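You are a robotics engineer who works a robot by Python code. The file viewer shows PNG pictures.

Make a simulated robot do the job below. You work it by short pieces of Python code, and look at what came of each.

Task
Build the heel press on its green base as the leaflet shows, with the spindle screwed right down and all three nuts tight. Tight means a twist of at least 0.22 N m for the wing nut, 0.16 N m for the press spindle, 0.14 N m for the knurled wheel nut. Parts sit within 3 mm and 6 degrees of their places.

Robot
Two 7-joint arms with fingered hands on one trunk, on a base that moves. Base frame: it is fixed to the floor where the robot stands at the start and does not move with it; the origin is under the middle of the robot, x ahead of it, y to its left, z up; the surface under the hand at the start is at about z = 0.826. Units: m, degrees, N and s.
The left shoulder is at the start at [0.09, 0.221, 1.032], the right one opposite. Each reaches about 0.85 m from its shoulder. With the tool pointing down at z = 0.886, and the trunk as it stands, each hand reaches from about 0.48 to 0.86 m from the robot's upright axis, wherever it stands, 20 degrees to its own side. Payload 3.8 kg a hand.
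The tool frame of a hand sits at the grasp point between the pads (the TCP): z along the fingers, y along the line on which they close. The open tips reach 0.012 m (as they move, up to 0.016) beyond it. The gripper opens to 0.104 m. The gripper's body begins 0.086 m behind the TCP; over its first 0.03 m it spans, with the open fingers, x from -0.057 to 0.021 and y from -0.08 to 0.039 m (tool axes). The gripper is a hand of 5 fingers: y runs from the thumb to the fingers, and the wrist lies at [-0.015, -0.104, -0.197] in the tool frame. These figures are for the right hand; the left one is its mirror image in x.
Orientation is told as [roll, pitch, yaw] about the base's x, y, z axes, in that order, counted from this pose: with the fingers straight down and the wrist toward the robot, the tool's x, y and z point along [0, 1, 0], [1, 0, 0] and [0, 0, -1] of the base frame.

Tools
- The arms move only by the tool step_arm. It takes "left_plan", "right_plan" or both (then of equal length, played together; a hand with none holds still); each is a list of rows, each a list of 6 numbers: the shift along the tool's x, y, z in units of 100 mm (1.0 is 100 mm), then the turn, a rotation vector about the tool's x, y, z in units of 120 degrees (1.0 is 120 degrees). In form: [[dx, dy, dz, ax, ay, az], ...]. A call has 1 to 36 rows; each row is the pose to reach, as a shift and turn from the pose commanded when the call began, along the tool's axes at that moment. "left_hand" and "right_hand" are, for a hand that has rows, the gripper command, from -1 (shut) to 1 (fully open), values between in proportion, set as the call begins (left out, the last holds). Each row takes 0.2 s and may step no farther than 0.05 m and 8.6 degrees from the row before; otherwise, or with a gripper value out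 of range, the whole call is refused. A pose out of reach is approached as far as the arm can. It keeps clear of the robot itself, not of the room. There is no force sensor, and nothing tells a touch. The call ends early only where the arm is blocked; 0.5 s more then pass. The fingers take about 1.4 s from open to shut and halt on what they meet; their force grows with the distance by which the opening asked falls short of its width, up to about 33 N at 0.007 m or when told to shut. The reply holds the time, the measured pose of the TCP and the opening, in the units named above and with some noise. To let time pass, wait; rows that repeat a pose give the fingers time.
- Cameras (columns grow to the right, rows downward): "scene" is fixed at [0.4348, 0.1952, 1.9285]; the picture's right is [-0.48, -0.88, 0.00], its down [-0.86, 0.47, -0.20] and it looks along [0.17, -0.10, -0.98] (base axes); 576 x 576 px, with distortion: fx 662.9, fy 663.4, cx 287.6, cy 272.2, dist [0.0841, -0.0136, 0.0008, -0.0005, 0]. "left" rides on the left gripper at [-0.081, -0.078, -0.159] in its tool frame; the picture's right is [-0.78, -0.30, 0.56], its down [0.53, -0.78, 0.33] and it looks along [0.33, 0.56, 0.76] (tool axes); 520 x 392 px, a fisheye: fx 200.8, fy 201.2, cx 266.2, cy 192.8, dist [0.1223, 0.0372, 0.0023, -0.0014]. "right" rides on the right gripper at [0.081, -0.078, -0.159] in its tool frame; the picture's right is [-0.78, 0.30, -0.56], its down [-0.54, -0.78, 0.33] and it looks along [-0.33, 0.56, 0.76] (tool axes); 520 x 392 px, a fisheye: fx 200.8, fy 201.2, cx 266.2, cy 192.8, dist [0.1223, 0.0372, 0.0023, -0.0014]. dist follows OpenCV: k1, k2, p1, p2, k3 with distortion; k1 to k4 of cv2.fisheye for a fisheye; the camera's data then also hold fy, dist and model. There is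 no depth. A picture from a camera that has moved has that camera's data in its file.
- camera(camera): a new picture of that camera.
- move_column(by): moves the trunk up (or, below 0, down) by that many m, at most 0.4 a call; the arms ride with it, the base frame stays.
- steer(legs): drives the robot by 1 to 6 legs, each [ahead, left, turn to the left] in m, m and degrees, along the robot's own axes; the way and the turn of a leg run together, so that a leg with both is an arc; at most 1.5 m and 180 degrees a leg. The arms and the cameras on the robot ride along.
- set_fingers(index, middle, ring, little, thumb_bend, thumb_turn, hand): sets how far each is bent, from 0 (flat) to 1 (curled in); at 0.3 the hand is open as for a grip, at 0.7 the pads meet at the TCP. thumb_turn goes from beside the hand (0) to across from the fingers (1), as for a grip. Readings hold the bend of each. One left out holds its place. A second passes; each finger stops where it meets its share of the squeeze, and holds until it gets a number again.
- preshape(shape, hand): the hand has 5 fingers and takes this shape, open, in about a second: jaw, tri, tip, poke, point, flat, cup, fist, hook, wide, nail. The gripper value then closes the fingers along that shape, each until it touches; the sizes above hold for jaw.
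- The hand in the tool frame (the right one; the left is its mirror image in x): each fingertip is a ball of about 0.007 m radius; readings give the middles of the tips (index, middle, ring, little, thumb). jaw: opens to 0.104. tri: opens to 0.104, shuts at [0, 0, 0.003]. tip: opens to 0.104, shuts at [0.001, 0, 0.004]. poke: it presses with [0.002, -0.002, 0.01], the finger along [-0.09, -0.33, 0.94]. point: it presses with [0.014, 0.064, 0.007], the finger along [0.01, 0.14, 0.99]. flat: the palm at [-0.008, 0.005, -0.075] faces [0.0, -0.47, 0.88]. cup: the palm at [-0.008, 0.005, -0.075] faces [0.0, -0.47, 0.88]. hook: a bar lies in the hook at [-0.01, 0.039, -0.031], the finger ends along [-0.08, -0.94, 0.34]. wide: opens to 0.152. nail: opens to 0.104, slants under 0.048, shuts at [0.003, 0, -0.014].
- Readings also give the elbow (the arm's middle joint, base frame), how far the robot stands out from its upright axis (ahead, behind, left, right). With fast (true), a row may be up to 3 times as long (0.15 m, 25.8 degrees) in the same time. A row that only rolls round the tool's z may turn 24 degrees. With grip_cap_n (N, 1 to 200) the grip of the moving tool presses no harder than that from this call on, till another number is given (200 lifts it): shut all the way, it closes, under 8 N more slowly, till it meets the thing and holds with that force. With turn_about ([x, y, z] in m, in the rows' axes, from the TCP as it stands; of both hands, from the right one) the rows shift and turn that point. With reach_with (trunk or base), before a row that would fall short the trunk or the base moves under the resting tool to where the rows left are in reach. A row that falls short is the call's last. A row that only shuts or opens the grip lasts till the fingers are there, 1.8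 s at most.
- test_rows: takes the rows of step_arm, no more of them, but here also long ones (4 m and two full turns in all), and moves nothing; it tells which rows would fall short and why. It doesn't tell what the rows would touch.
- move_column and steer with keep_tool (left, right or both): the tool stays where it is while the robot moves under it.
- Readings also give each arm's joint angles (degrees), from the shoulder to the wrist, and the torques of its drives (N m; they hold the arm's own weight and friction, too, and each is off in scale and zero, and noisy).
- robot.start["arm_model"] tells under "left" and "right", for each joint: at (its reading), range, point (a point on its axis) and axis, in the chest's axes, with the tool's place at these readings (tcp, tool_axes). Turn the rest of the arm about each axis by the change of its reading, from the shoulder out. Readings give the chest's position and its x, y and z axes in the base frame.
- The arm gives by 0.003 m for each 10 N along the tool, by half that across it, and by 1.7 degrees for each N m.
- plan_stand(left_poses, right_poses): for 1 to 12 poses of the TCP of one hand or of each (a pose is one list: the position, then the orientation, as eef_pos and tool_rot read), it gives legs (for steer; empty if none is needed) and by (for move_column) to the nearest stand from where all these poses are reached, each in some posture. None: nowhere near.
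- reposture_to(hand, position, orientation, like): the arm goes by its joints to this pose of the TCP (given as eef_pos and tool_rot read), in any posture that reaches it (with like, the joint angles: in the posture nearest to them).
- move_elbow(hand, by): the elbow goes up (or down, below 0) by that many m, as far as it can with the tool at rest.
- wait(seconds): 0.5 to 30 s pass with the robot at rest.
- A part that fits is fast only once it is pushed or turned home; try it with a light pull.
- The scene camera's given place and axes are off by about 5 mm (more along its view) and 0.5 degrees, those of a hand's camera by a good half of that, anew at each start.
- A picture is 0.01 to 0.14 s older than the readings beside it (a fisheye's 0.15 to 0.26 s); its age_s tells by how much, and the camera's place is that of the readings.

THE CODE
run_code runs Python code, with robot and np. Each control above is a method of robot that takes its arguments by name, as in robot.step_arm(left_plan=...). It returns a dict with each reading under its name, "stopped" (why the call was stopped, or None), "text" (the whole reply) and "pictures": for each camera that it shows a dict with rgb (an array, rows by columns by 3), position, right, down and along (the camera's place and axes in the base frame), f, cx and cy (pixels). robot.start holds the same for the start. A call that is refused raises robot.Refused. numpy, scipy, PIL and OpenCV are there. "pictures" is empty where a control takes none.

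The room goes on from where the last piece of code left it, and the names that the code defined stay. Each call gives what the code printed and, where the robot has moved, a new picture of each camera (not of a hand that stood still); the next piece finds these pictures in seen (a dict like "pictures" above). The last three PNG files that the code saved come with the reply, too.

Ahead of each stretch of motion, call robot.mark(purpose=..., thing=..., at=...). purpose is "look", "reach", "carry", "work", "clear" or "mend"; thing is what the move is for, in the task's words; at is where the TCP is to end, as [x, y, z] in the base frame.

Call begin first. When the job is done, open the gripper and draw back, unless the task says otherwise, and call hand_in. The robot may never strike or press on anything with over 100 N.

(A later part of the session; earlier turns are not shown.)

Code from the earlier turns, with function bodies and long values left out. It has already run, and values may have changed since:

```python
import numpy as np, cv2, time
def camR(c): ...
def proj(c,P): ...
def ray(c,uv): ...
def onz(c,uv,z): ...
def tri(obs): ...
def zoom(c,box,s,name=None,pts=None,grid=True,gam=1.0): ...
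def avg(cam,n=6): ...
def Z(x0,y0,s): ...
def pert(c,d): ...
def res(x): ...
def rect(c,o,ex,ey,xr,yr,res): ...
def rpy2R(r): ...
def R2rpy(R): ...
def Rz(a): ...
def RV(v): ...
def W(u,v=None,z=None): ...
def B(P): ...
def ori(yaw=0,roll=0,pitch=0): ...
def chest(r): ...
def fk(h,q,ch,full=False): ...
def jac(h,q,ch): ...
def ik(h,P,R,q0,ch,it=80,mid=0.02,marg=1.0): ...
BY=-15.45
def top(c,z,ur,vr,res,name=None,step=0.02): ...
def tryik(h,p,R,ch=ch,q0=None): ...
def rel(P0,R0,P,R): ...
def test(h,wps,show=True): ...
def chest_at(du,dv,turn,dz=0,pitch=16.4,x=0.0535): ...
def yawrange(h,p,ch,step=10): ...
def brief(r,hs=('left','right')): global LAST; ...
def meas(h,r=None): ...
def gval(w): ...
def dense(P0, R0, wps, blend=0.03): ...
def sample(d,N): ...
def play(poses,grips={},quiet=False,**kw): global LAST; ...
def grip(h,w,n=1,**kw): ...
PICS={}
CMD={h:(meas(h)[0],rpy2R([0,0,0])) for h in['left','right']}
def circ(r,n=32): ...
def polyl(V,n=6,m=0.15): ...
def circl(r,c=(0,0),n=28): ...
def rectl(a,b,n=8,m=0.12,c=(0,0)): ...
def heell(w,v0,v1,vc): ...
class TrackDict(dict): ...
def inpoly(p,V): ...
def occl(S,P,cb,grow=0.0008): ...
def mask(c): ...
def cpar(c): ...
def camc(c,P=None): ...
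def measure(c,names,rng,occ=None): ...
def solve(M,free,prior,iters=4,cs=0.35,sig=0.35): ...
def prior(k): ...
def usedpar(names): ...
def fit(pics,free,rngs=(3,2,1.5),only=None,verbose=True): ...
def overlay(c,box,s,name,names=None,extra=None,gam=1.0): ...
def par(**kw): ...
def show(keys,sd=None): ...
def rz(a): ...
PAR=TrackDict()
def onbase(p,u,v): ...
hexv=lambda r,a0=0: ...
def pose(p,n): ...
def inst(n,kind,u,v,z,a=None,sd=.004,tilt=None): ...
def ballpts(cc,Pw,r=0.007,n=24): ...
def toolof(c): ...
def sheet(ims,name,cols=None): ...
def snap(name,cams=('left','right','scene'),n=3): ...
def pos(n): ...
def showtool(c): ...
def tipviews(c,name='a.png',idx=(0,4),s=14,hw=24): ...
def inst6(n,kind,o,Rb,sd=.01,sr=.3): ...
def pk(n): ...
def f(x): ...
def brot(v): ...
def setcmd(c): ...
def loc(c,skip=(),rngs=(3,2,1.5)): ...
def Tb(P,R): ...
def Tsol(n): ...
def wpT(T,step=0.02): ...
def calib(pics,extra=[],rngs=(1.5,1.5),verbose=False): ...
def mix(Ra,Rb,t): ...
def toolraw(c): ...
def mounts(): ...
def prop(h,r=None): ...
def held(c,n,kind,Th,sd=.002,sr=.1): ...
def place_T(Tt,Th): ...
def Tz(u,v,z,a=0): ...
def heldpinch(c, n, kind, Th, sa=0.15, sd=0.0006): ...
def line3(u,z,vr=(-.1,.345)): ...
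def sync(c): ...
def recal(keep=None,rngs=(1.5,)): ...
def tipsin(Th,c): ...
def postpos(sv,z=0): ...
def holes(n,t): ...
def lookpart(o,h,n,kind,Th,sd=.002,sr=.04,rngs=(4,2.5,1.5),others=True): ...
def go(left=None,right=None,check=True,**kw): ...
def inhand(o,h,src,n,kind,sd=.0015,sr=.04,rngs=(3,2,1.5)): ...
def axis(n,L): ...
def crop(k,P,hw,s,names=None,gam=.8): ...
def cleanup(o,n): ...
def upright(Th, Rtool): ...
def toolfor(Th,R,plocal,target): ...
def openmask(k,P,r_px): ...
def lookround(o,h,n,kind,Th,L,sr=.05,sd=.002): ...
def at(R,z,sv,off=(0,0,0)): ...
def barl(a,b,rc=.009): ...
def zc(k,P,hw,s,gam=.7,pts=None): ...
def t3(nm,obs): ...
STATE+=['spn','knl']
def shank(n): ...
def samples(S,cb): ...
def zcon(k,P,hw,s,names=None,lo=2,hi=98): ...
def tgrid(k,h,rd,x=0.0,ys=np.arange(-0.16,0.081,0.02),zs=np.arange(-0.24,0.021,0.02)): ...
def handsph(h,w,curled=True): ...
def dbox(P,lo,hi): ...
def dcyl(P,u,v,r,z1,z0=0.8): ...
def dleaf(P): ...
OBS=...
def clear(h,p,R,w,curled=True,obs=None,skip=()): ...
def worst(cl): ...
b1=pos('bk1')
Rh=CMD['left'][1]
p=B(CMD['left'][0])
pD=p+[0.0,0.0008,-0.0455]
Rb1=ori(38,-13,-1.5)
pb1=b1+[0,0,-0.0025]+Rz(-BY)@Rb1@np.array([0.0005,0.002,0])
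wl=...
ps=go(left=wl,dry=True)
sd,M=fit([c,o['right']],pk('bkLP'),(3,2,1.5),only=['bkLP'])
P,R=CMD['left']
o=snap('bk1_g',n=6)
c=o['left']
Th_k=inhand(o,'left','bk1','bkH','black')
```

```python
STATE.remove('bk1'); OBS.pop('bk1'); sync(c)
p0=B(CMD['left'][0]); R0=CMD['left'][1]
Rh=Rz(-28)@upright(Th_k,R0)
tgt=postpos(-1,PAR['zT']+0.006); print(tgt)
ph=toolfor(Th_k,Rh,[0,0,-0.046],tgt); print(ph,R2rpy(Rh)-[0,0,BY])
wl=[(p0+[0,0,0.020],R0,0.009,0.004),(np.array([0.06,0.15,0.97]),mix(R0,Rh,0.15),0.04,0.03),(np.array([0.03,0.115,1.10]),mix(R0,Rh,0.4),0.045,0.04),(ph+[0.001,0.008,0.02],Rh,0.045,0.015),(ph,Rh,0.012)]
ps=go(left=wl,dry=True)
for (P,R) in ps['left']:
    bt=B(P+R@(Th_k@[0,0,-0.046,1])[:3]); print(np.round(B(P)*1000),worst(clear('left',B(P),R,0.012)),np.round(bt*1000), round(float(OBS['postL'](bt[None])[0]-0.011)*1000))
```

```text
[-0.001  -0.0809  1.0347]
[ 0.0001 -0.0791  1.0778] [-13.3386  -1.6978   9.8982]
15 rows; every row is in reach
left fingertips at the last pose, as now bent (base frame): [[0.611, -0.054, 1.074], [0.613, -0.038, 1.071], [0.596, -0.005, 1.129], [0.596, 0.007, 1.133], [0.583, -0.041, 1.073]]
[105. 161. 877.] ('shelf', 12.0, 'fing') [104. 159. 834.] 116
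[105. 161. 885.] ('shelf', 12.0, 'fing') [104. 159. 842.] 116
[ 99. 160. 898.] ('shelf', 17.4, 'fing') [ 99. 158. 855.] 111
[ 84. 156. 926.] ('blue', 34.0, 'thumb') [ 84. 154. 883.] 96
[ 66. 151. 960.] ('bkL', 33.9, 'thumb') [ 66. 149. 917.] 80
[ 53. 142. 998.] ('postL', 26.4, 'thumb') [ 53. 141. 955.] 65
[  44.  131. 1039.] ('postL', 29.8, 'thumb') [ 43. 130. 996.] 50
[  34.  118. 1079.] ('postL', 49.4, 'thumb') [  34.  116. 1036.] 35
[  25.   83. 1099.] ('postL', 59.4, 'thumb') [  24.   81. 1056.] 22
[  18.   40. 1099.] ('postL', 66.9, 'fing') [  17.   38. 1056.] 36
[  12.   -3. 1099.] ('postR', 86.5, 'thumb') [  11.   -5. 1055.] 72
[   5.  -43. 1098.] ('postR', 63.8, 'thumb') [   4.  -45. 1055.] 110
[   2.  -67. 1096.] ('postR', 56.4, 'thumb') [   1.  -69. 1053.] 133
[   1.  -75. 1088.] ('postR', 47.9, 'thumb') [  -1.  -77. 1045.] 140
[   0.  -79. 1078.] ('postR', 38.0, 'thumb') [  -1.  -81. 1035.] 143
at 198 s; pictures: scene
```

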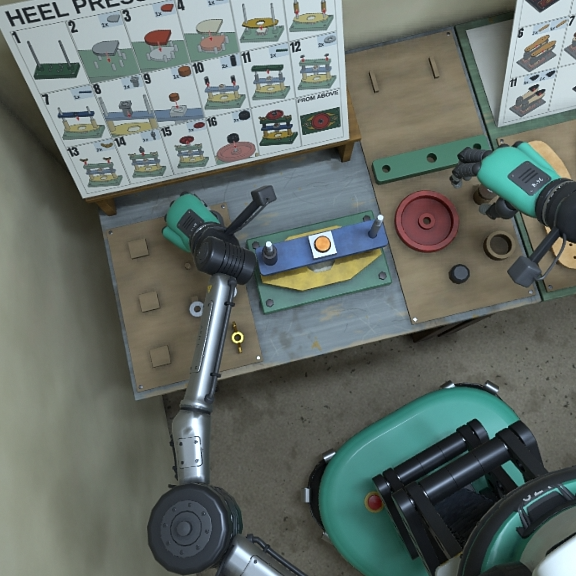

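```python
robot.mark(purpose='carry',thing='black sleeve',at=list(W(ph)))
r=go(left=wl,hold=2)
o=snap('bk1_top'); c=o['left']
loc(c); loc(o['right'])
Th2,tp,bt=lookround(o,'left','bkH','black',Th_k,0.046)
P=postpos(-1,1.05)
sheet([crop(c,P,40,8,['bkH','thrR']),crop(o['right'],P,53,6,['bkH','thrR'])],'a.png',2)
```

```text
t 201.8 stopped None
left [-0.0009 -0.0798  1.0771] [-13.2   -1.7    9.85] w 0.0096 q [104.  31. -78. 104.  67. -78.  73.] el [-0.3   0.22  1.18]
  err mm [-1.  -0.6 -0.7] deg [ 0.14  0.02 -0.04]
bk1_top left 553 med|r| 0.26 [ 0.34  0.39 -0.1   0.97  0.05  0.24]
bk1_top left tool [  -0.2  -80.1 1076.2] [-13.21  -1.63   9.86] | read [  -0.9  -79.8 1077.1] | cmd [   0.1  -79.1 1077.8] [-13.34  -1.7    9.9 ]
bk1_top right 737 med|r| 0.17 [-0.4  -0.04  0.07 -1.37  0.13 -1.34]
bk1_top right tool [  -0.5 -214.4 1038.5] [ -0.03 -10.21  25.11] | read [  -0.5 -212.5 1038.2] | cmd [   0. -215. 1040.] [ -0. -10.  25.]
bk1_top left tool [  -0.2  -80.1 1076.2] [-13.21  -1.63   9.86] | read [  -0.9  -79.8 1077.1] | cmd [   0.1  -79.1 1077.8] [-13.34  -1.7    9.9 ]
bk1_top left 31 med|r| 0.14 [ 0.34  0.39 -0.1   0.97  0.05  0.25]
bk1_top right 55 med|r| 0.17 [-0.42 -0.05  0.07 -1.38  0.17 -1.35]
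bk1_top scene 39 med|r| 0.49 [0 0 0 0 0 0]
bkH_u -1.03±0.15; bkH_v -82.09±0.12; bkH_z 1078.63±0.15; bkH_tx -1.44±0.22; bkH_ty 1.23±0.25; bkH_a 0.01±2.86
top [  -1.03  -82.09 1078.63] bottom [  -2.09  -83.15 1032.65] tilt(u,v of top) [1.33 1.33]
tips in part [array([15.4,  2.4, -4.8]), array([ 3.9, 15.6, -7. ]), array([-13.1,  -8.2,  -6.8])]
at 202 s; pictures: scene, left, a.png
```

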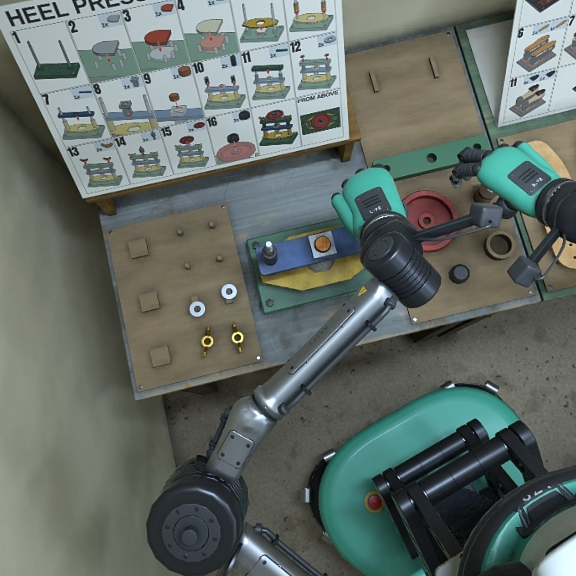

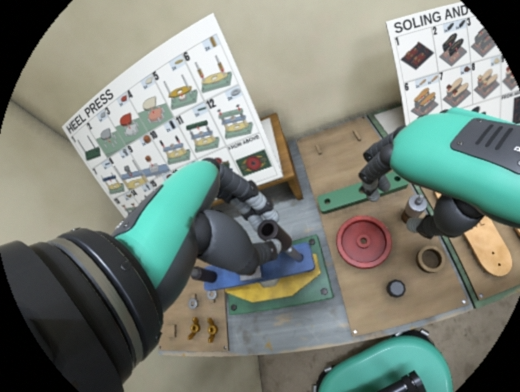

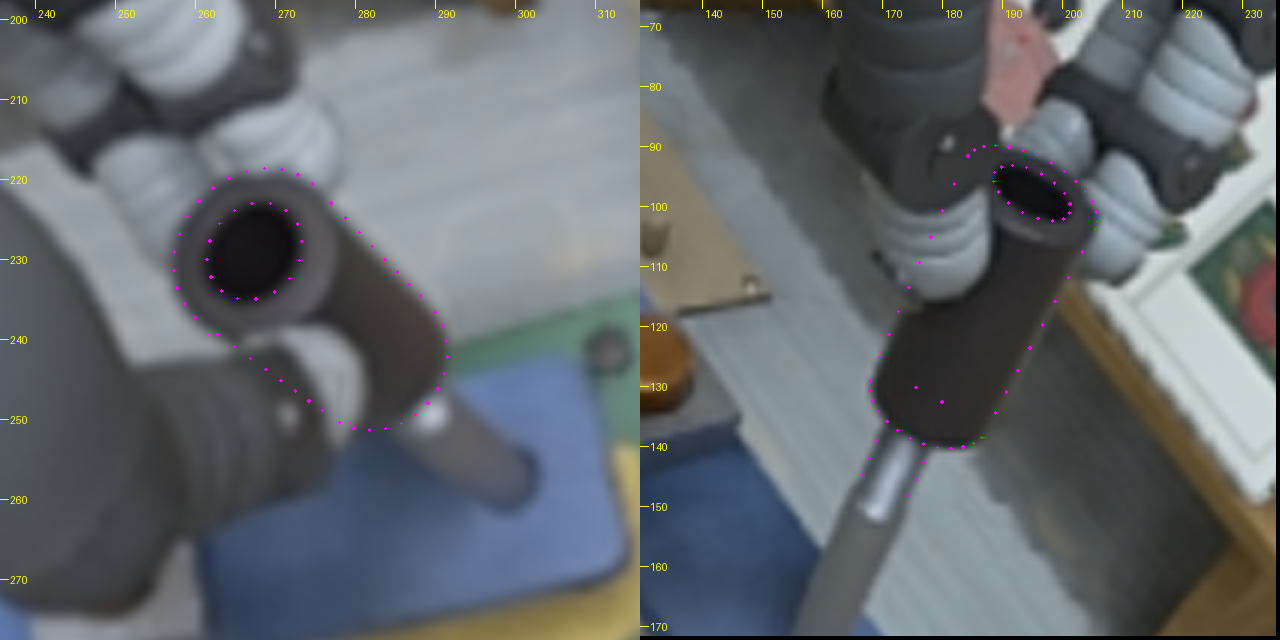

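```python
sync(c); Th_k=Th2
Rh=upright(Th_k,CMD['left'][1])
pA=toolfor(Th_k,Rh,[0,0,-0.046],postpos(-1,1.0322)); pB=pA+[0,0,-0.013]; pC=pA+[0,0,-0.047]
robot.mark(purpose='carry',thing='black sleeve',at=list(W(pA+[0,0,-0.092])))
print(LAST['left_joint torques'])
r=go(left=[(pA,Rh,0.002,0.0),(pA+[0,0,-0.003],Rh,0.002,0),(pB,Rh,0.005,0),(pC,Rh,0.010)],hold=1)
print(LAST['left_joint torques'])
o=snap('bk1_in'); c=o['left']
loc(c); loc(o['right'])
Th2,tp,bt=lookround(o,'left','bkH','black',Th_k,0.046)
P=postpos(-1,1.01)
sheet([crop(c,P,40,8,['bkH','thrR']),crop(o['right'],P,53,6,['bkH','thrR'])],'a.png',2)
```

```text
[12.61, -0.83, 8.55, -1.14, -0.64, 0.5, -0.08]
t 204.1 stopped None
left [-0.0006 -0.0785  1.0297] [-12.3   -3.     9.75] w 0.0096 q [101.  32. -82. 108.  60. -75.  76.] el [-0.31  0.22  1.16]
  err mm [-0.4  0.3  0.9] deg [-0.2   0.13 -0.07]
[12.5, -1.41, 8.45, -0.87, -0.68, 0.5, -0.12]
bk1_in left 545 med|r| 0.26 [ 0.43  1.07 -0.98 -1.17  0.8   0.76]
bk1_in left tool [  -0.4  -79.5 1028.7] [-12.2   -3.12   9.8 ] | read [  -0.6  -78.5 1029.7] | cmd [  -0.2  -78.8 1028.8] [-12.13  -3.16   9.81]
bk1_in right 708 med|r| 0.17 [-0.53 -0.35 -0.14 -1.32  0.26 -1.49]
bk1_in right tool [  -0.6 -214.2 1038.7] [ -0.05 -10.23  25.11] | read [  -0.5 -212.6 1038.3] | cmd [   0. -215. 1040.] [ -0. -10.  25.]
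bk1_in left tool [  -0.4  -79.5 1028.7] [-12.2   -3.12   9.8 ] | read [  -0.6  -78.5 1029.7] | cmd [  -0.2  -78.8 1028.8] [-12.13  -3.16   9.81]
bk1_in left 28 med|r| 0.13 [ 0.41  1.08 -0.98 -1.14  0.83  0.74]
bk1_in right 56 med|r| 0.17 [-0.54 -0.28 -0.11 -1.16  0.26 -1.43]
bk1_in scene 44 med|r| 0.40 [0 0 0 0 0 0]
bkH_u -0.80±0.20; bkH_v -80.61±0.17; bkH_z 1031.05±0.23; bkH_tx -0.99±0.27; bkH_ty 0.23±0.30; bkH_a -0.01±2.86
top [  -0.8   -80.61 1031.05] bottom [ -1.01 -81.46 985.06] tilt(u,v of top) [0.26 1.07]
tips in part [array([15.4,  1.4, -4.8]), array([ 3.9, 14.7, -6.8]), array([-13.1,  -9.2,  -6.9])]
at 204 s; pictures: scene, left, a.png
```

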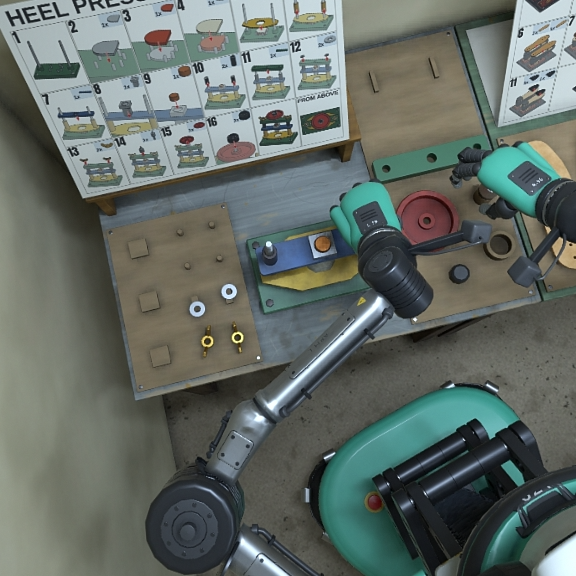

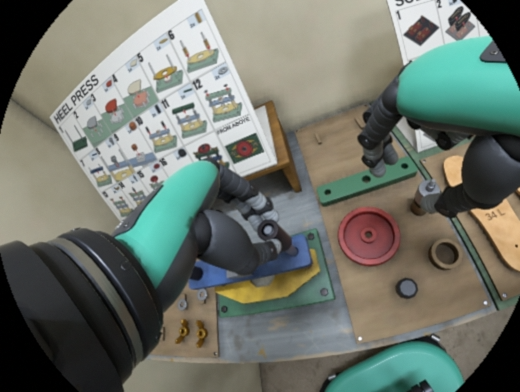

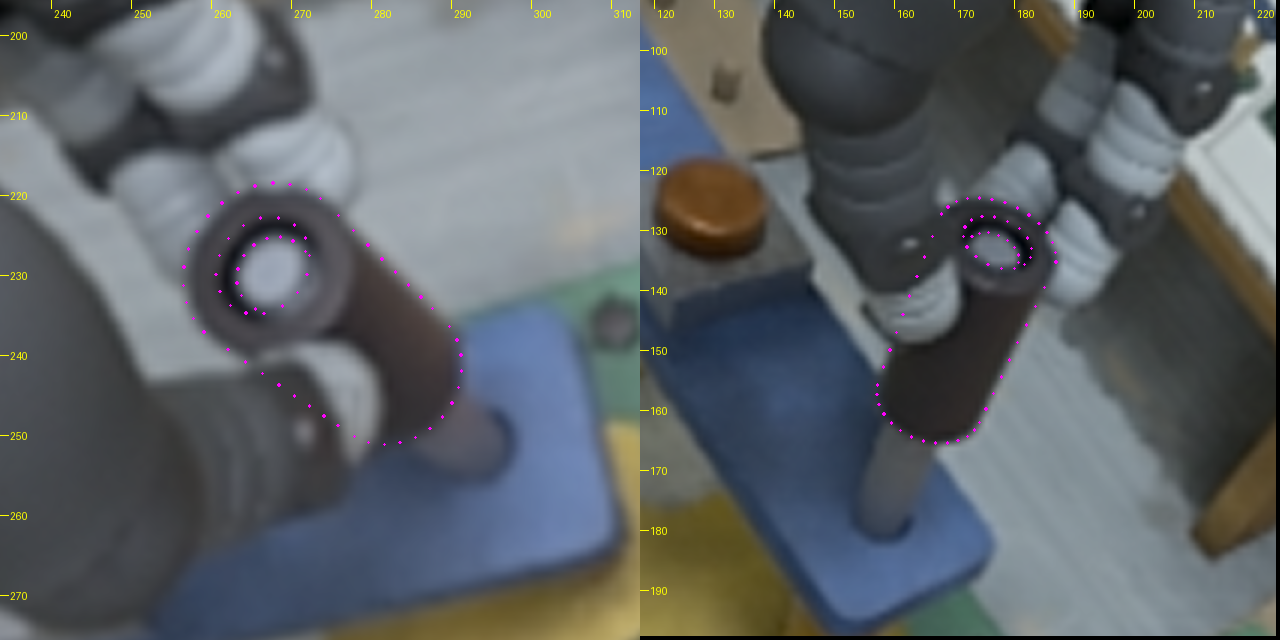

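```python
sync(c); Rh=CMD['left'][1]
p=B(CMD['left'][0]); pD=p+[0.0,0.0002,-0.045]
r=go(left=[(pD+[0,0,0.004],Rh,0.012,0),(pD,Rh,0.004)],hold=0)
print(LAST['left_joint torques'])
robot.mark(purpose='clear',thing='black sleeve',at=list(W([-0.03,0.20,0.97])))
r=grip('left',0.036,n=2)
cleanup(o,'bkH')
k=PICS['blu_g','right']; print(k['rd']['right_shape'],k['rd']['right_width'],k['tips'],PICS['blu_h','right']['rd']['right_width'])
for n in ['blu_h','blu_g','blu_l','blu_top']: print(n,PICS[n,'right']['rd']['right_joint torques'])
OBS['bkR']=lambda P:dcyl(P,-0.001,-0.081,0.0107,0.985)
OBS['spn']=lambda P:np.minimum(dcyl(P,0.0445,-0.301,0.016,0.896),dcyl(P,0.0445,-0.301,0.006,0.915))
OBS['whl']=lambda P:dcyl(P,0.0234,-0.195,0.0525,0.839)
OBS['ram']=lambda P:dbox(P,(-0.02,-0.02,0.93),(0.017,0.018,0.963))
gb=pos('grn'); Rg=ori(np.degrees(PAR['grn_a']),0,-0.5)
pg=gb+[0,0,-0.003]
Rlo=ori(-20,-15,0); plo=np.array([-0.03,0.20,0.97])
wl=[(pD+[0,0.003,0.08],Rh,0.04,0.02),(np.array([-0.015,0.11,1.068]),ori(-8,-14,0),0.045,0.04),(plo,Rlo,0.04)]
wr=[(pg+[-0.003,0,0.05],Rg,0.04,0.02),(pg+[0,0,0.018],Rg,0.02)]
ps=go(left=wl,right=wr,dry=True)
for (P,R),(P2,R2) in zip(ps['left'],ps['right']): print(np.round(B(P)*1000),worst(clear('left',B(P),R,0.036)),np.round(B(P2)*1000),worst(clear('right',B(P2),R2,0.06)))
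print(clear('right',pg,Rg,0.06))
```

```text
t 205.4 stopped None
left [ 0.0014 -0.079   0.9835] [-12.3   -3.1    9.85] w 0.0092 q [ 96.  33. -85. 109.  55. -72.  78.] el [-0.31  0.23  1.14]
  err mm [ 1.9 -0.  -0.5] deg [-0.06 -0.04  0.06]
[12.81, -1.5, 8.66, -0.38, -0.77, 0.5, -0.1]
t 207.3 stopped None
left [ 0.0015 -0.079   0.984 ] [-12.2   -3.     9.75] w 0.0344 q [ 96.  33. -85. 109.  55. -72.  78.] el [-0.31  0.23  1.14]
  err mm [ 2.  0. -0.] deg [ 0.03  0.08 -0.03]
tri 0.038 [[ 0.0095  0.0269  0.0044]
 [-0.0097  0.0254  0.0032]
 [-0.0243 -0.0061 -0.0637]
 [-0.0362 -0.0079 -0.0692]
 [ 0.0011 -0.0289  0.0033]] 0.0589
blu_h [17.86, 0.27, 7.47, -1.21, -0.59, -0.33, -0.1]
blu_g [17.76, -0.08, 7.58, -1.17, -0.57, -0.39, -0.08]
blu_l [19.59, 0.36, 8.53, -1.18, -0.84, -0.39, -0.03]
blu_top [16.67, 3.96, 6.84, -3.29, -0.97, -0.19, -0.04]
11 rows; every row is in reach
left fingertips at the last pose, as now bent (base frame): [[0.662, 0.213, 0.969], [0.672, 0.227, 0.965], [0.663, 0.27, 1.019], [0.669, 0.281, 1.022], [0.625, 0.249, 0.968]]
right fingertips at the last pose, as now bent (base frame): [[0.71, -0.22, 0.855], [0.706, -0.238, 0.855], [0.669, -0.244, 0.915], [0.664, -0.254, 0.92], [0.659, -0.215, 0.854]]
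[  -0.  -78. 1005.] ('postR', 11.4, 'thumb') [   8. -216. 1030.] ('postR', 105.8, 'fing')
[  -0.  -77. 1042.] ('postR', 13.1, 'thumb') [  22. -218. 1014.] ('bkR', 114.0, 'fing')
[  -2.  -51. 1065.] ('postR', 36.6, 'thumb') [  39. -220.  993.] ('spn', 95.0, 'thumb')
[  -6.   -8. 1065.] ('postR', 64.6, 'fing') [  56. -222.  973.] ('spn', 76.8, 'thumb')
[  -9.   34. 1066.] ('postL', 41.8, 'fing') [  73. -225.  952.] ('spn', 63.1, 'thumb')
[ -12.   77. 1067.] ('postL', 27.1, 'fing') [  91. -227.  931.] ('spn', 53.8, 'thumb')
[ -16.  116. 1056.] ('postL', 24.6, 'fing') [ 108. -229.  911.] ('spn', 48.0, 'thumb')
[ -21.  144. 1031.] ('postL', 37.0, 'fing') [ 120. -231.  894.] ('whl', 46.0, 'thumb')
[ -25.  170. 1003.] ('bkL', 58.4, 'fing') [ 124. -231.  881.] ('whl', 35.7, 'thumb')
[-28. 191. 980.] ('blue', 76.0, 'fing') [ 126. -232.  868.] ('whl', 25.4, 'thumb')
[-30. 200. 970.] ('blue', 79.9, 'fing') [ 127. -232.  859.] ('whl', 18.8, 'thumb')
{'postL': (198.5, 'cam'), 'postR': (46.8, 'cam'), 'shelf': (108.5, 'fing'), 'leaf': (123.7, 'cam'), 'blue': (60.6, 'cam'), 'yel': (117.2, 'thumb'), 'bkL': (195.1, 'cam'), 'bkR': (46.1, 'cam'), 'spn': (43.0, 'thumb'), 'whl': (4.7, 'thumb'), 'ram': (111.7, 'cam')}
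at 207 s; pictures: scene, left
```

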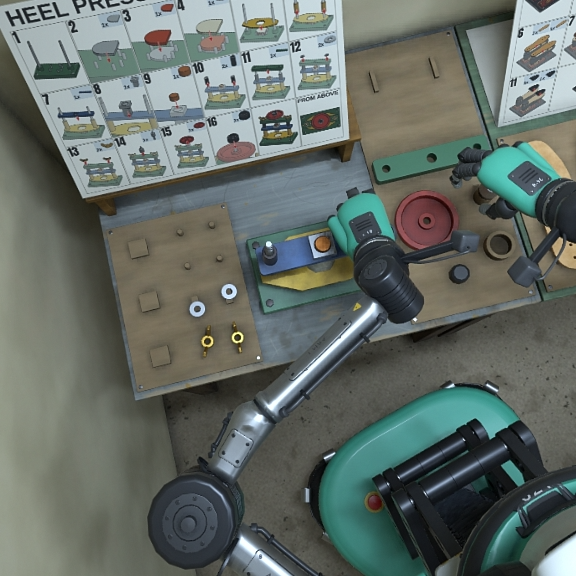

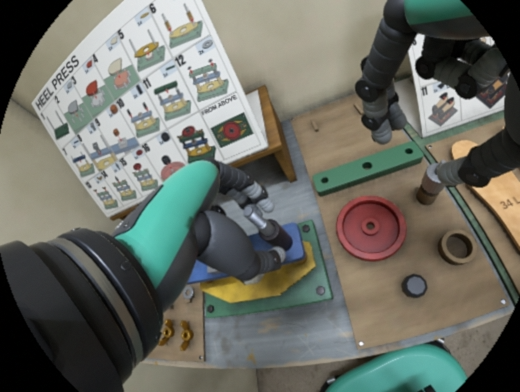

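```python
robot.mark(purpose='reach',thing='green top bar',at=list(W(pg)))
L=ps['left']; Rr=[CMD['right']]*3+ps['right']
L=L+[L[-1]]*(len(Rr)-len(L)); 
r=play({'left':L+[L[-1]]*2,'right':Rr+[Rr[-1]]*2},{'right':gval(0.057)})
o=snap('grn_h'); c=o['right']
loc(c,skip=('grn',)); loc(o['left'])
inst('bkRP','black',-0.001,-0.081,0.985,sd=0.003)
for k in o.values(): k['sol']=k['sol']+['bkRP']
sd,M=fit([o['left'],o['scene']],pk('bkRP')+pk('bkLP'),(3,2,1.5),only=['bkRP','bkLP']); show(pk('bkRP')+pk('bkLP'),sd); STATE.append('bkRP')
print('bar in tool',np.round(1000*toolof(c)[1].T@(W(pos('grn'))-toolof(c)[0]),1)); print(LAST['right_fingertips'])
sheet([crop(c,gb,110,4,['grn']),crop(o['left'],np.array([0,0,0.97]),88,5,['bkLP','bkRP'])],'a.png',2)
```

```text
t 210.6 stopped None
left [-0.0299  0.2005  0.9711] [-14.6   -0.4  -19.85] w 0.0345 q [ 85.  61. -70.  85. 105. -64. -12.] el [-0.44  0.31  1.12]
right [ 0.1274 -0.2304  0.8582] [ 0.5  -0.8   0.05] w 0.0559 q [ 108.   43. -118.   95. -125.   57.  -96.] el [-0.14 -0.51  1.17]
  err mm [0.1 0.5 1.1] deg [ 0.24 -0.51  0.15]
  err mm [ 0.5  1.1 -1. ] deg [ 0.5  -0.3  -0.04]
grn_h right 149 med|r| 0.49 [-0.18 -0.34  0.34  1.48 -2.87 -3.02]
grn_h right tool [ 126.8 -229.6  857.9] [ 0.52 -0.66  0.49] | read [ 127.4 -230.4  858.2] | cmd [ 126.9 -231.5  859.2] [ 0.   -0.5   0.09]
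grn_h left 670 med|r| 0.16 [ 1.76 -0.24 -0.06 -1.26 -0.67 -0.38]
grn_h left tool [-29.8 200.5 971.3] [-14.54  -0.37 -19.86] | read [-29.9 200.5 971.1] | cmd [-30. 200. 970.] [-15.   0. -20.]
grn_h left 73 med|r| 0.10 [ 1.76 -0.24 -0.06 -1.26 -0.67 -0.38]
grn_h scene 78 med|r| 0.23 [0 0 0 0 0 0]
bkRP_u -0.45±0.17; bkRP_v -80.99±0.22; bkRP_z 985.32±0.29; bkLP_u -1.06±0.21; bkLP_v 78.80±0.17; bkLP_z 984.81±0.38
bar in tool [-2.1 -0.1 13.7]
[[0.0092, 0.0346, 0.003], [-0.0091, 0.0346, 0.0046], [-0.0248, -0.0063, -0.0558], [-0.0364, -0.0089, -0.0619], [0.0002, -0.0373, 0.003]]
at 211 s; pictures: scene, right, left, a.png
```

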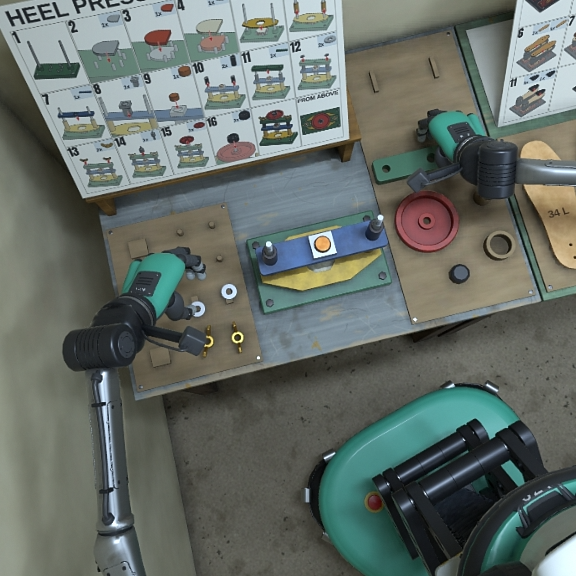

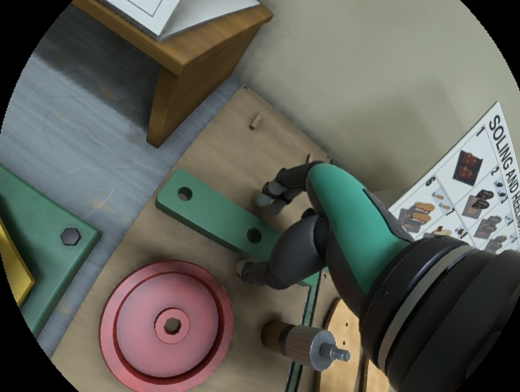

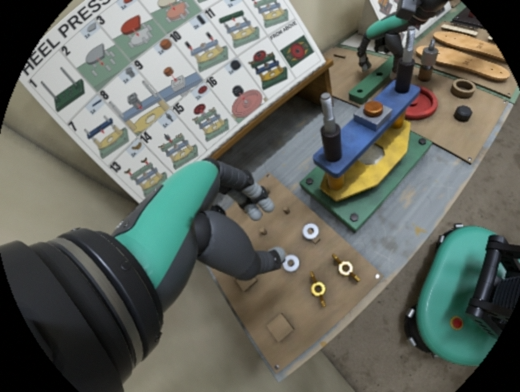

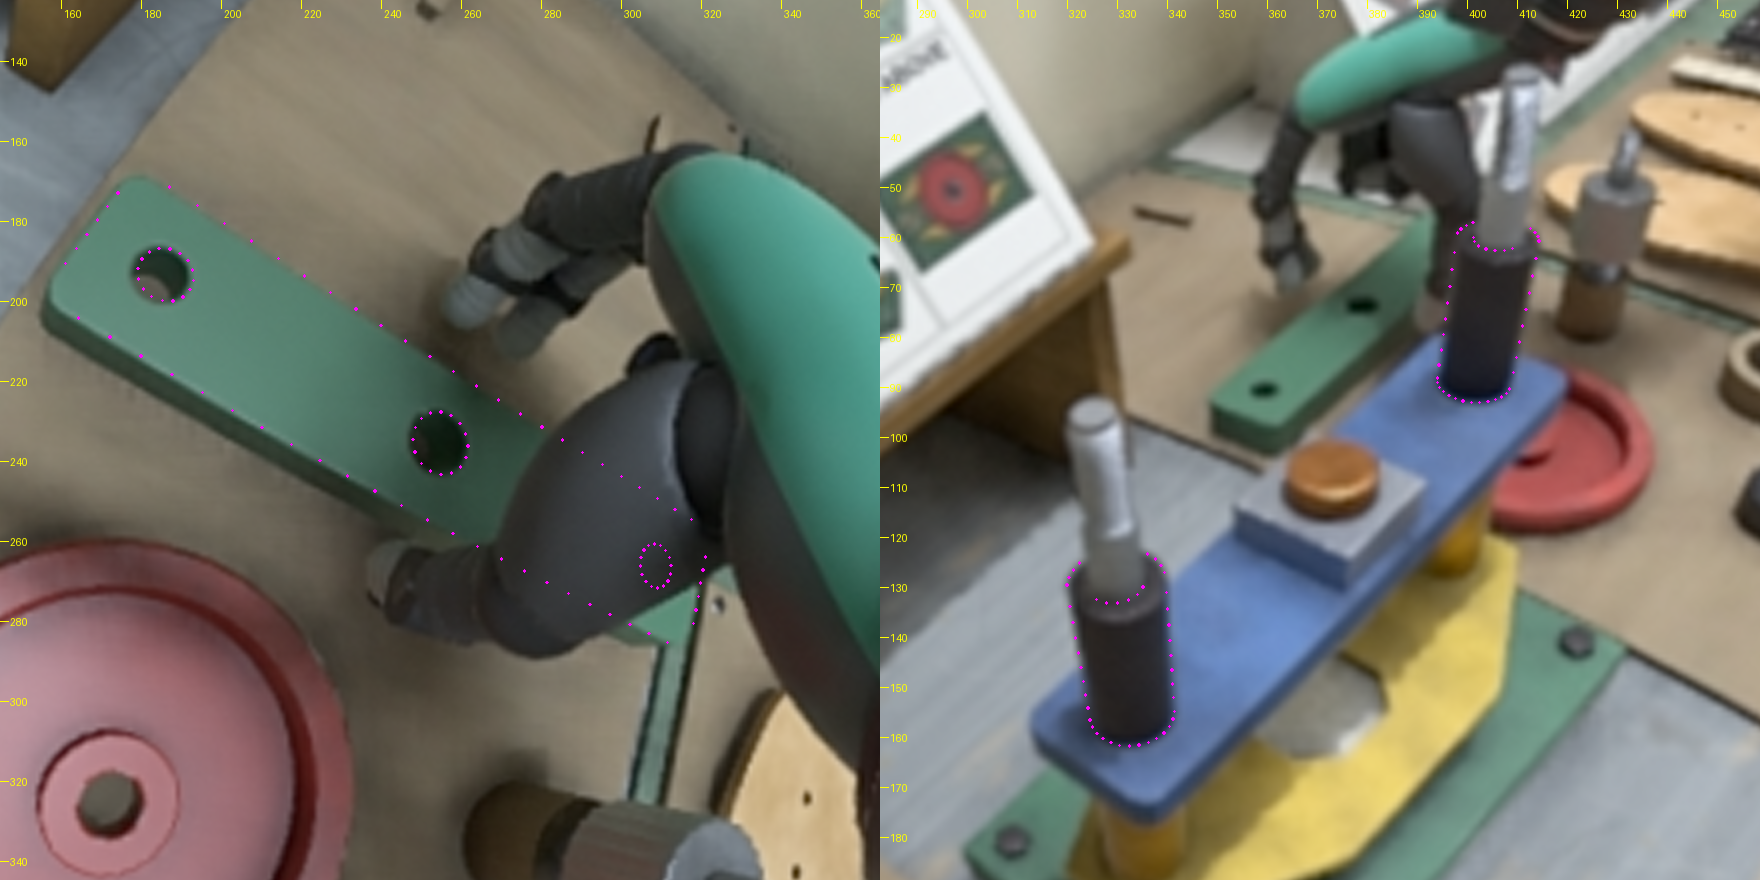

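```python
for k in cpar(c)[1]: PAR[k]=0.
loc(c,skip=('whl','spn')); sync(c)
pg=gb+[0.0013,0,-0.0025]
r=go(right=[(pg,Rg,0.008)],hold=0)
r=grip('right',0.0,n=4,grip_cap_n=22)
o=snap('grn_g'); c=o['right']
loc(c,skip=('whl','spn','grn')); loc(o['left'])
Th_g=inhand(o,'right','grn','grnH','green')
print(np.round(Th_g,4)); tipsin(Th_g,c); print(LAST['right_joint torques'])
sheet([crop(c,gb,110,4,['grnH']),zoom(c,(255,315,375,385),7,gam=0.8)],'a.png',2)
```

```text
grn_h right 105 med|r| 0.31 [ 0.74 -0.17 -0.12  1.63 -1.26 -0.91]
grn_h right tool [ 126.8 -230.4  858.9] [ 0.52 -0.76  0.37] | read [ 127.4 -230.4  858.2] | cmd [ 126.9 -231.5  859.2] [ 0.   -0.5   0.09]
t 211.7 stopped None
right [ 0.128  -0.2308  0.8421] [ 0.1  -0.8   0.15] w 0.0559 q [ 106.   42. -119.   94. -126.   56.  -95.] el [-0.14 -0.51  1.16]
  err mm [-0.2  0.7  0.4] deg [ 0.1  -0.3   0.06]
t 214.4 stopped None
right [ 0.128  -0.2308  0.842 ] [-0.3  -0.4  -0.15] w 0.0315 q [ 106.   42. -119.   94. -126.   56.  -95.] el [-0.14 -0.51  1.17]
  err mm [-0.3  0.7  0.3] deg [-0.3   0.1  -0.25]
grn_g right 25 med|r| 0.44 [-0.3  -0.11 -0.07  0.2  -0.2  -0.07]
grn_g right tool [ 128.8 -231.7  841.6] [-0.24 -0.38  0.04] | read [ 128.  -230.8  842. ] | cmd [ 128.2 -231.5  841.7] [ 0.   -0.5   0.09]
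grn_g left 688 med|r| 0.14 [ 1.93 -0.19 -0.44 -0.76 -0.38 -0.42]
grn_g left tool [-29.8 200.6 971.1] [-14.59  -0.36 -19.86] | read [-29.5 200.7 970.7] | cmd [-30. 200. 970.] [-15.   0. -20.]
grn_g right tool [ 128.4 -231.1  840.1] [-0.21 -0.31 -0.05] | read [ 128.  -230.8  842. ] | cmd [ 128.2 -231.5  841.7] [ 0.   -0.5   0.09]
grn_g left 76 med|r| 0.12 [ 2.   -0.14 -0.4  -0.63 -0.55 -0.42]
grn_g right 62 med|r| 0.21 [-1.52  0.06  0.66 -1.5  -0.75  1.  ]
grn_g scene 33 med|r| 0.23 [0 0 0 0 0 0]
grnH_u 127.01±0.14; grnH_v -231.35±0.11; grnH_z 844.10±0.24; grnH_tx 0.11±0.16; grnH_ty -0.09±0.50; grnH_a 0.02±0.10
[[ 0.003   1.     -0.0055 -0.0002]
 [ 1.     -0.0029  0.0039 -0.0013]
 [ 0.0039 -0.0055 -1.     -0.004 ]
 [ 0.      0.      0.      1.    ]]
tips in part [array([24. ,  9.4, -7.7]), array([23.8, -9.4, -7.5]), array([-24.9,   0.6,  -6.8])]
[19.61, 1.31, 7.55, -2.12, -0.96, 0.28, -0.12]
at 214 s; pictures: scene, right, a.png
```

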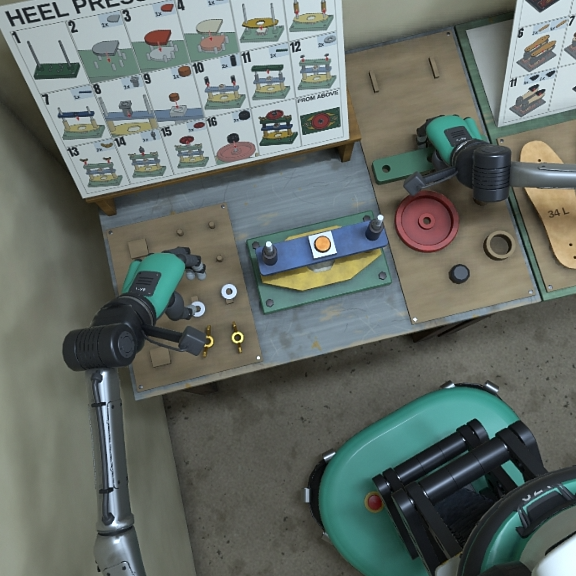

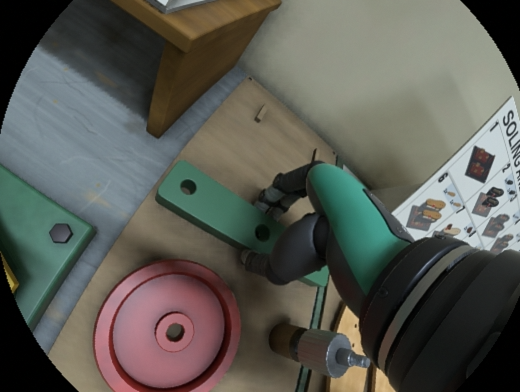

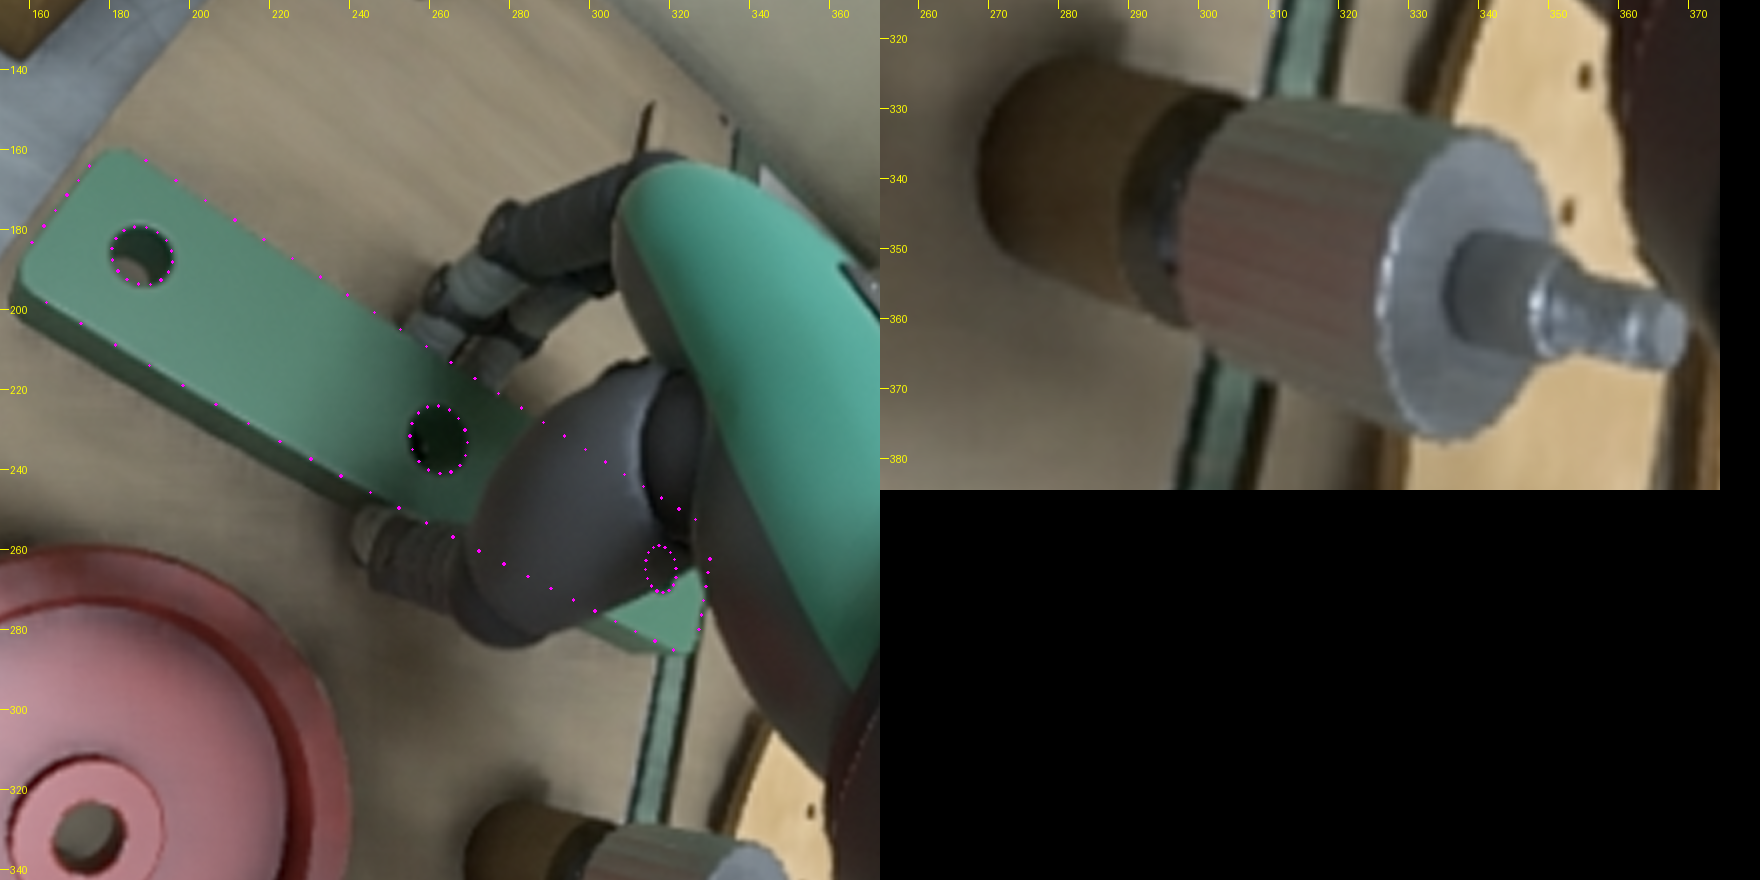

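```python
STATE.remove('grn'); sync(c)
p0=B(CMD['right'][0]); R0=CMD['right'][1]
Tt=Tz(PAR['B_u'],PAR['B_v'],PAR['zT']+0.020+0.006,PAR['B_a'])
Tw=place_T(Tt,Th_g); ph,Rh=wpT(Tw)[:2]; print(ph,R2rpy(Rh)-[0,0,BY])
wr=[(p0+[0,0,0.02],R0,0.012,0.005),(np.array([0.105,-0.225,0.98]),R0,0.04,0.04),(np.array([0.05,-0.19,1.07]),Rh,0.04,0.04),(ph+[0.002,-0.008,0.017],Rh,0.04,0.012),(ph,Rh,0.01)]
ps=go(right=wr,dry=True)
bp=np.array([[a,b_,-0.02,1] for a in(-0.02,0,0.02) for b_ in np.linspace(-0.1,0.1,21)])
for (P,R) in ps['right']:
    Q=B(P+(bp@Th_g.T)[:,:3]@R.T); d={k:f(Q).min() for k,f in OBS.items()}; k=min(d,key=d.get)
    print(np.round(B(P)*1000),worst(clear('right',B(P),R,0.032)),k,round(d[k]*1000))
```

```text
[ 0.0002 -0.0007  1.0507] [-0.3161 -0.2229 -0.068 ]
15 rows; every row is in reach
right fingertips at the last pose, as now bent (base frame): [[0.647, 0.035, 1.048], [0.642, 0.018, 1.048], [0.609, 0.011, 1.117], [0.606, -0.001, 1.122], [0.597, 0.04, 1.048]]
[ 128. -231.  852.] ('whl', 20.8, 'thumb') whl 31
[ 127. -231.  865.] ('whl', 30.9, 'thumb') whl 32
[ 122. -229.  893.] ('postR', 48.9, 'cam') spn 40
[ 114. -227.  932.] ('spn', 67.3, 'thumb') shelf 36
[ 105. -224.  970.] ('spn', 86.4, 'thumb') shelf 40
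[  90. -215. 1005.] ('spn', 111.3, 'thumb') shelf 65
[  70. -203. 1036.] ('postR', 110.4, 'thumb') postR 49
[  52. -182. 1063.] ('postR', 94.7, 'thumb') postR 31
[  38. -146. 1069.] ('postR', 63.4, 'thumb') postR 27
[  28. -108. 1069.] ('postR', 34.8, 'thumb') postR 24
[  18.  -70. 1069.] ('postR', 28.9, 'thumb') postR 23
[   9.  -33. 1068.] ('postR', 48.7, 'thumb') postR 23
[   3.  -12. 1066.] ('postR', 63.1, 'fing') postL 21
[   1.   -5. 1059.] ('postR', 65.3, 'fing') postL 14
[   0.   -1. 1051.] ('postL', 64.6, 'fing') postL 6
at 214 s; pictures: scene
```

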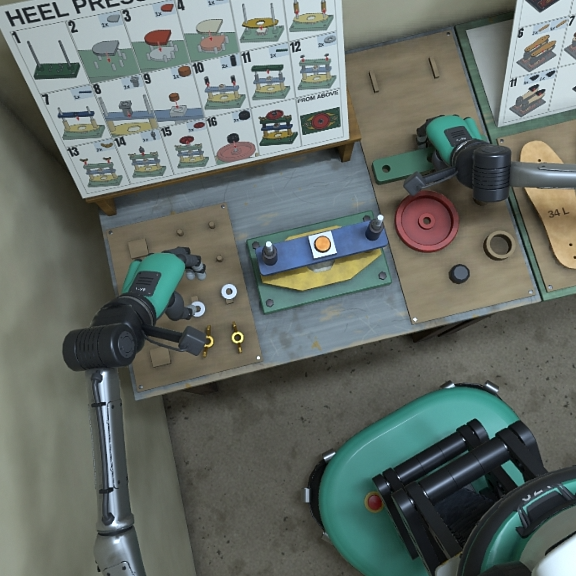

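```python
ph=ph+[0,0,0.005]
wr=[(p0+[0,0,0.02],R0,0.012,0.005),(np.array([0.105,-0.225,0.98]),R0,0.04,0.04),(np.array([0.05,-0.19,1.075]),Rh,0.04,0.04),(ph+[0.002,-0.008,0.017],Rh,0.04,0.012),(ph,Rh,0.01)]
robot.mark(purpose='carry',thing='green top bar',at=list(W(ph)))
r=go(right=wr,hold=2)
o=snap('grn_top'); c=o['right']
loc(c); loc(o['left'])
Th2=lookpart(o,'right','grnH','green',Th_g)
print(np.round(Th2,4)); print(holes('grnH',0.020))
sheet([crop(c,np.array([0,0,1.04]),110,4,['grnH','thrL']),crop(o['left'],np.array([0,0.04,1.04]),88,5,['grnH','thrL','thrR']),crop(o['scene'],np.array([0,0,1.05]),88,5,['grnH'])],'a.png',2)
```

```text
t 218.8 stopped None
right [0.0008 0.0001 1.0566] [-0.5  -0.3  -0.05] w 0.0305 q [ 125.    8. -103.   84. -100.   84.  -89.] el [-0.15 -0.34  1.27]
  err mm [0.6 0.7 0.9] deg [-0.18 -0.08  0.02]
grn_top right 500 med|r| 0.22 [-0.5  -0.44  0.73  0.32  2.37  1.24]
grn_top right tool [   1.1   -0.9 1056.4] [-0.48 -0.32 -0.09] | read [   0.8    0.1 1056.6] | cmd [   0.2   -0.7 1055.7] [-0.32 -0.22 -0.07]
grn_top left 620 med|r| 0.14 [-0.38  0.12  0.09 -1.04 -1.72  1.57]
grn_top left tool [-29.2 200.8 970.7] [-14.63  -0.29 -19.84] | read [-29.  199.5 971.6] | cmd [-30. 200. 970.] [-15.   0. -20.]
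grn_top right tool [   1.1   -0.8 1056.5] [-0.49 -0.32 -0.09] | read [   0.8    0.1 1056.6] | cmd [   0.2   -0.7 1055.7] [-0.32 -0.22 -0.07]
grn_top left 79 med|r| 0.14 [-0.41  0.11  0.11 -1.09 -1.62  1.54]
grn_top right 61 med|r| 0.16 [-0.56 -0.49  0.69  0.2   2.54  1.15]
grn_top scene 27 med|r| 0.28 [0 0 0 0 0 0]
grnH_u 0.21±0.09; grnH_v -1.29±0.08; grnH_z 1057.60±0.09; grnH_tx 1.50±0.07; grnH_ty -0.19±0.20; grnH_a -0.72±0.08
[[-0.0096  0.9995 -0.0316 -0.0005]
 [ 1.      0.0096  0.0005 -0.0009]
 [ 0.0008 -0.0316 -0.9995 -0.0011]
 [ 0.      0.      0.      1.    ]]
tilt [ 1.32 -0.28 -0.64]
hole underside 1 [ 2.5   0.02 10.76]
hole underside -1 [0.44 0.07 7.06]
None
at 219 s; pictures: scene, right, a.png
```

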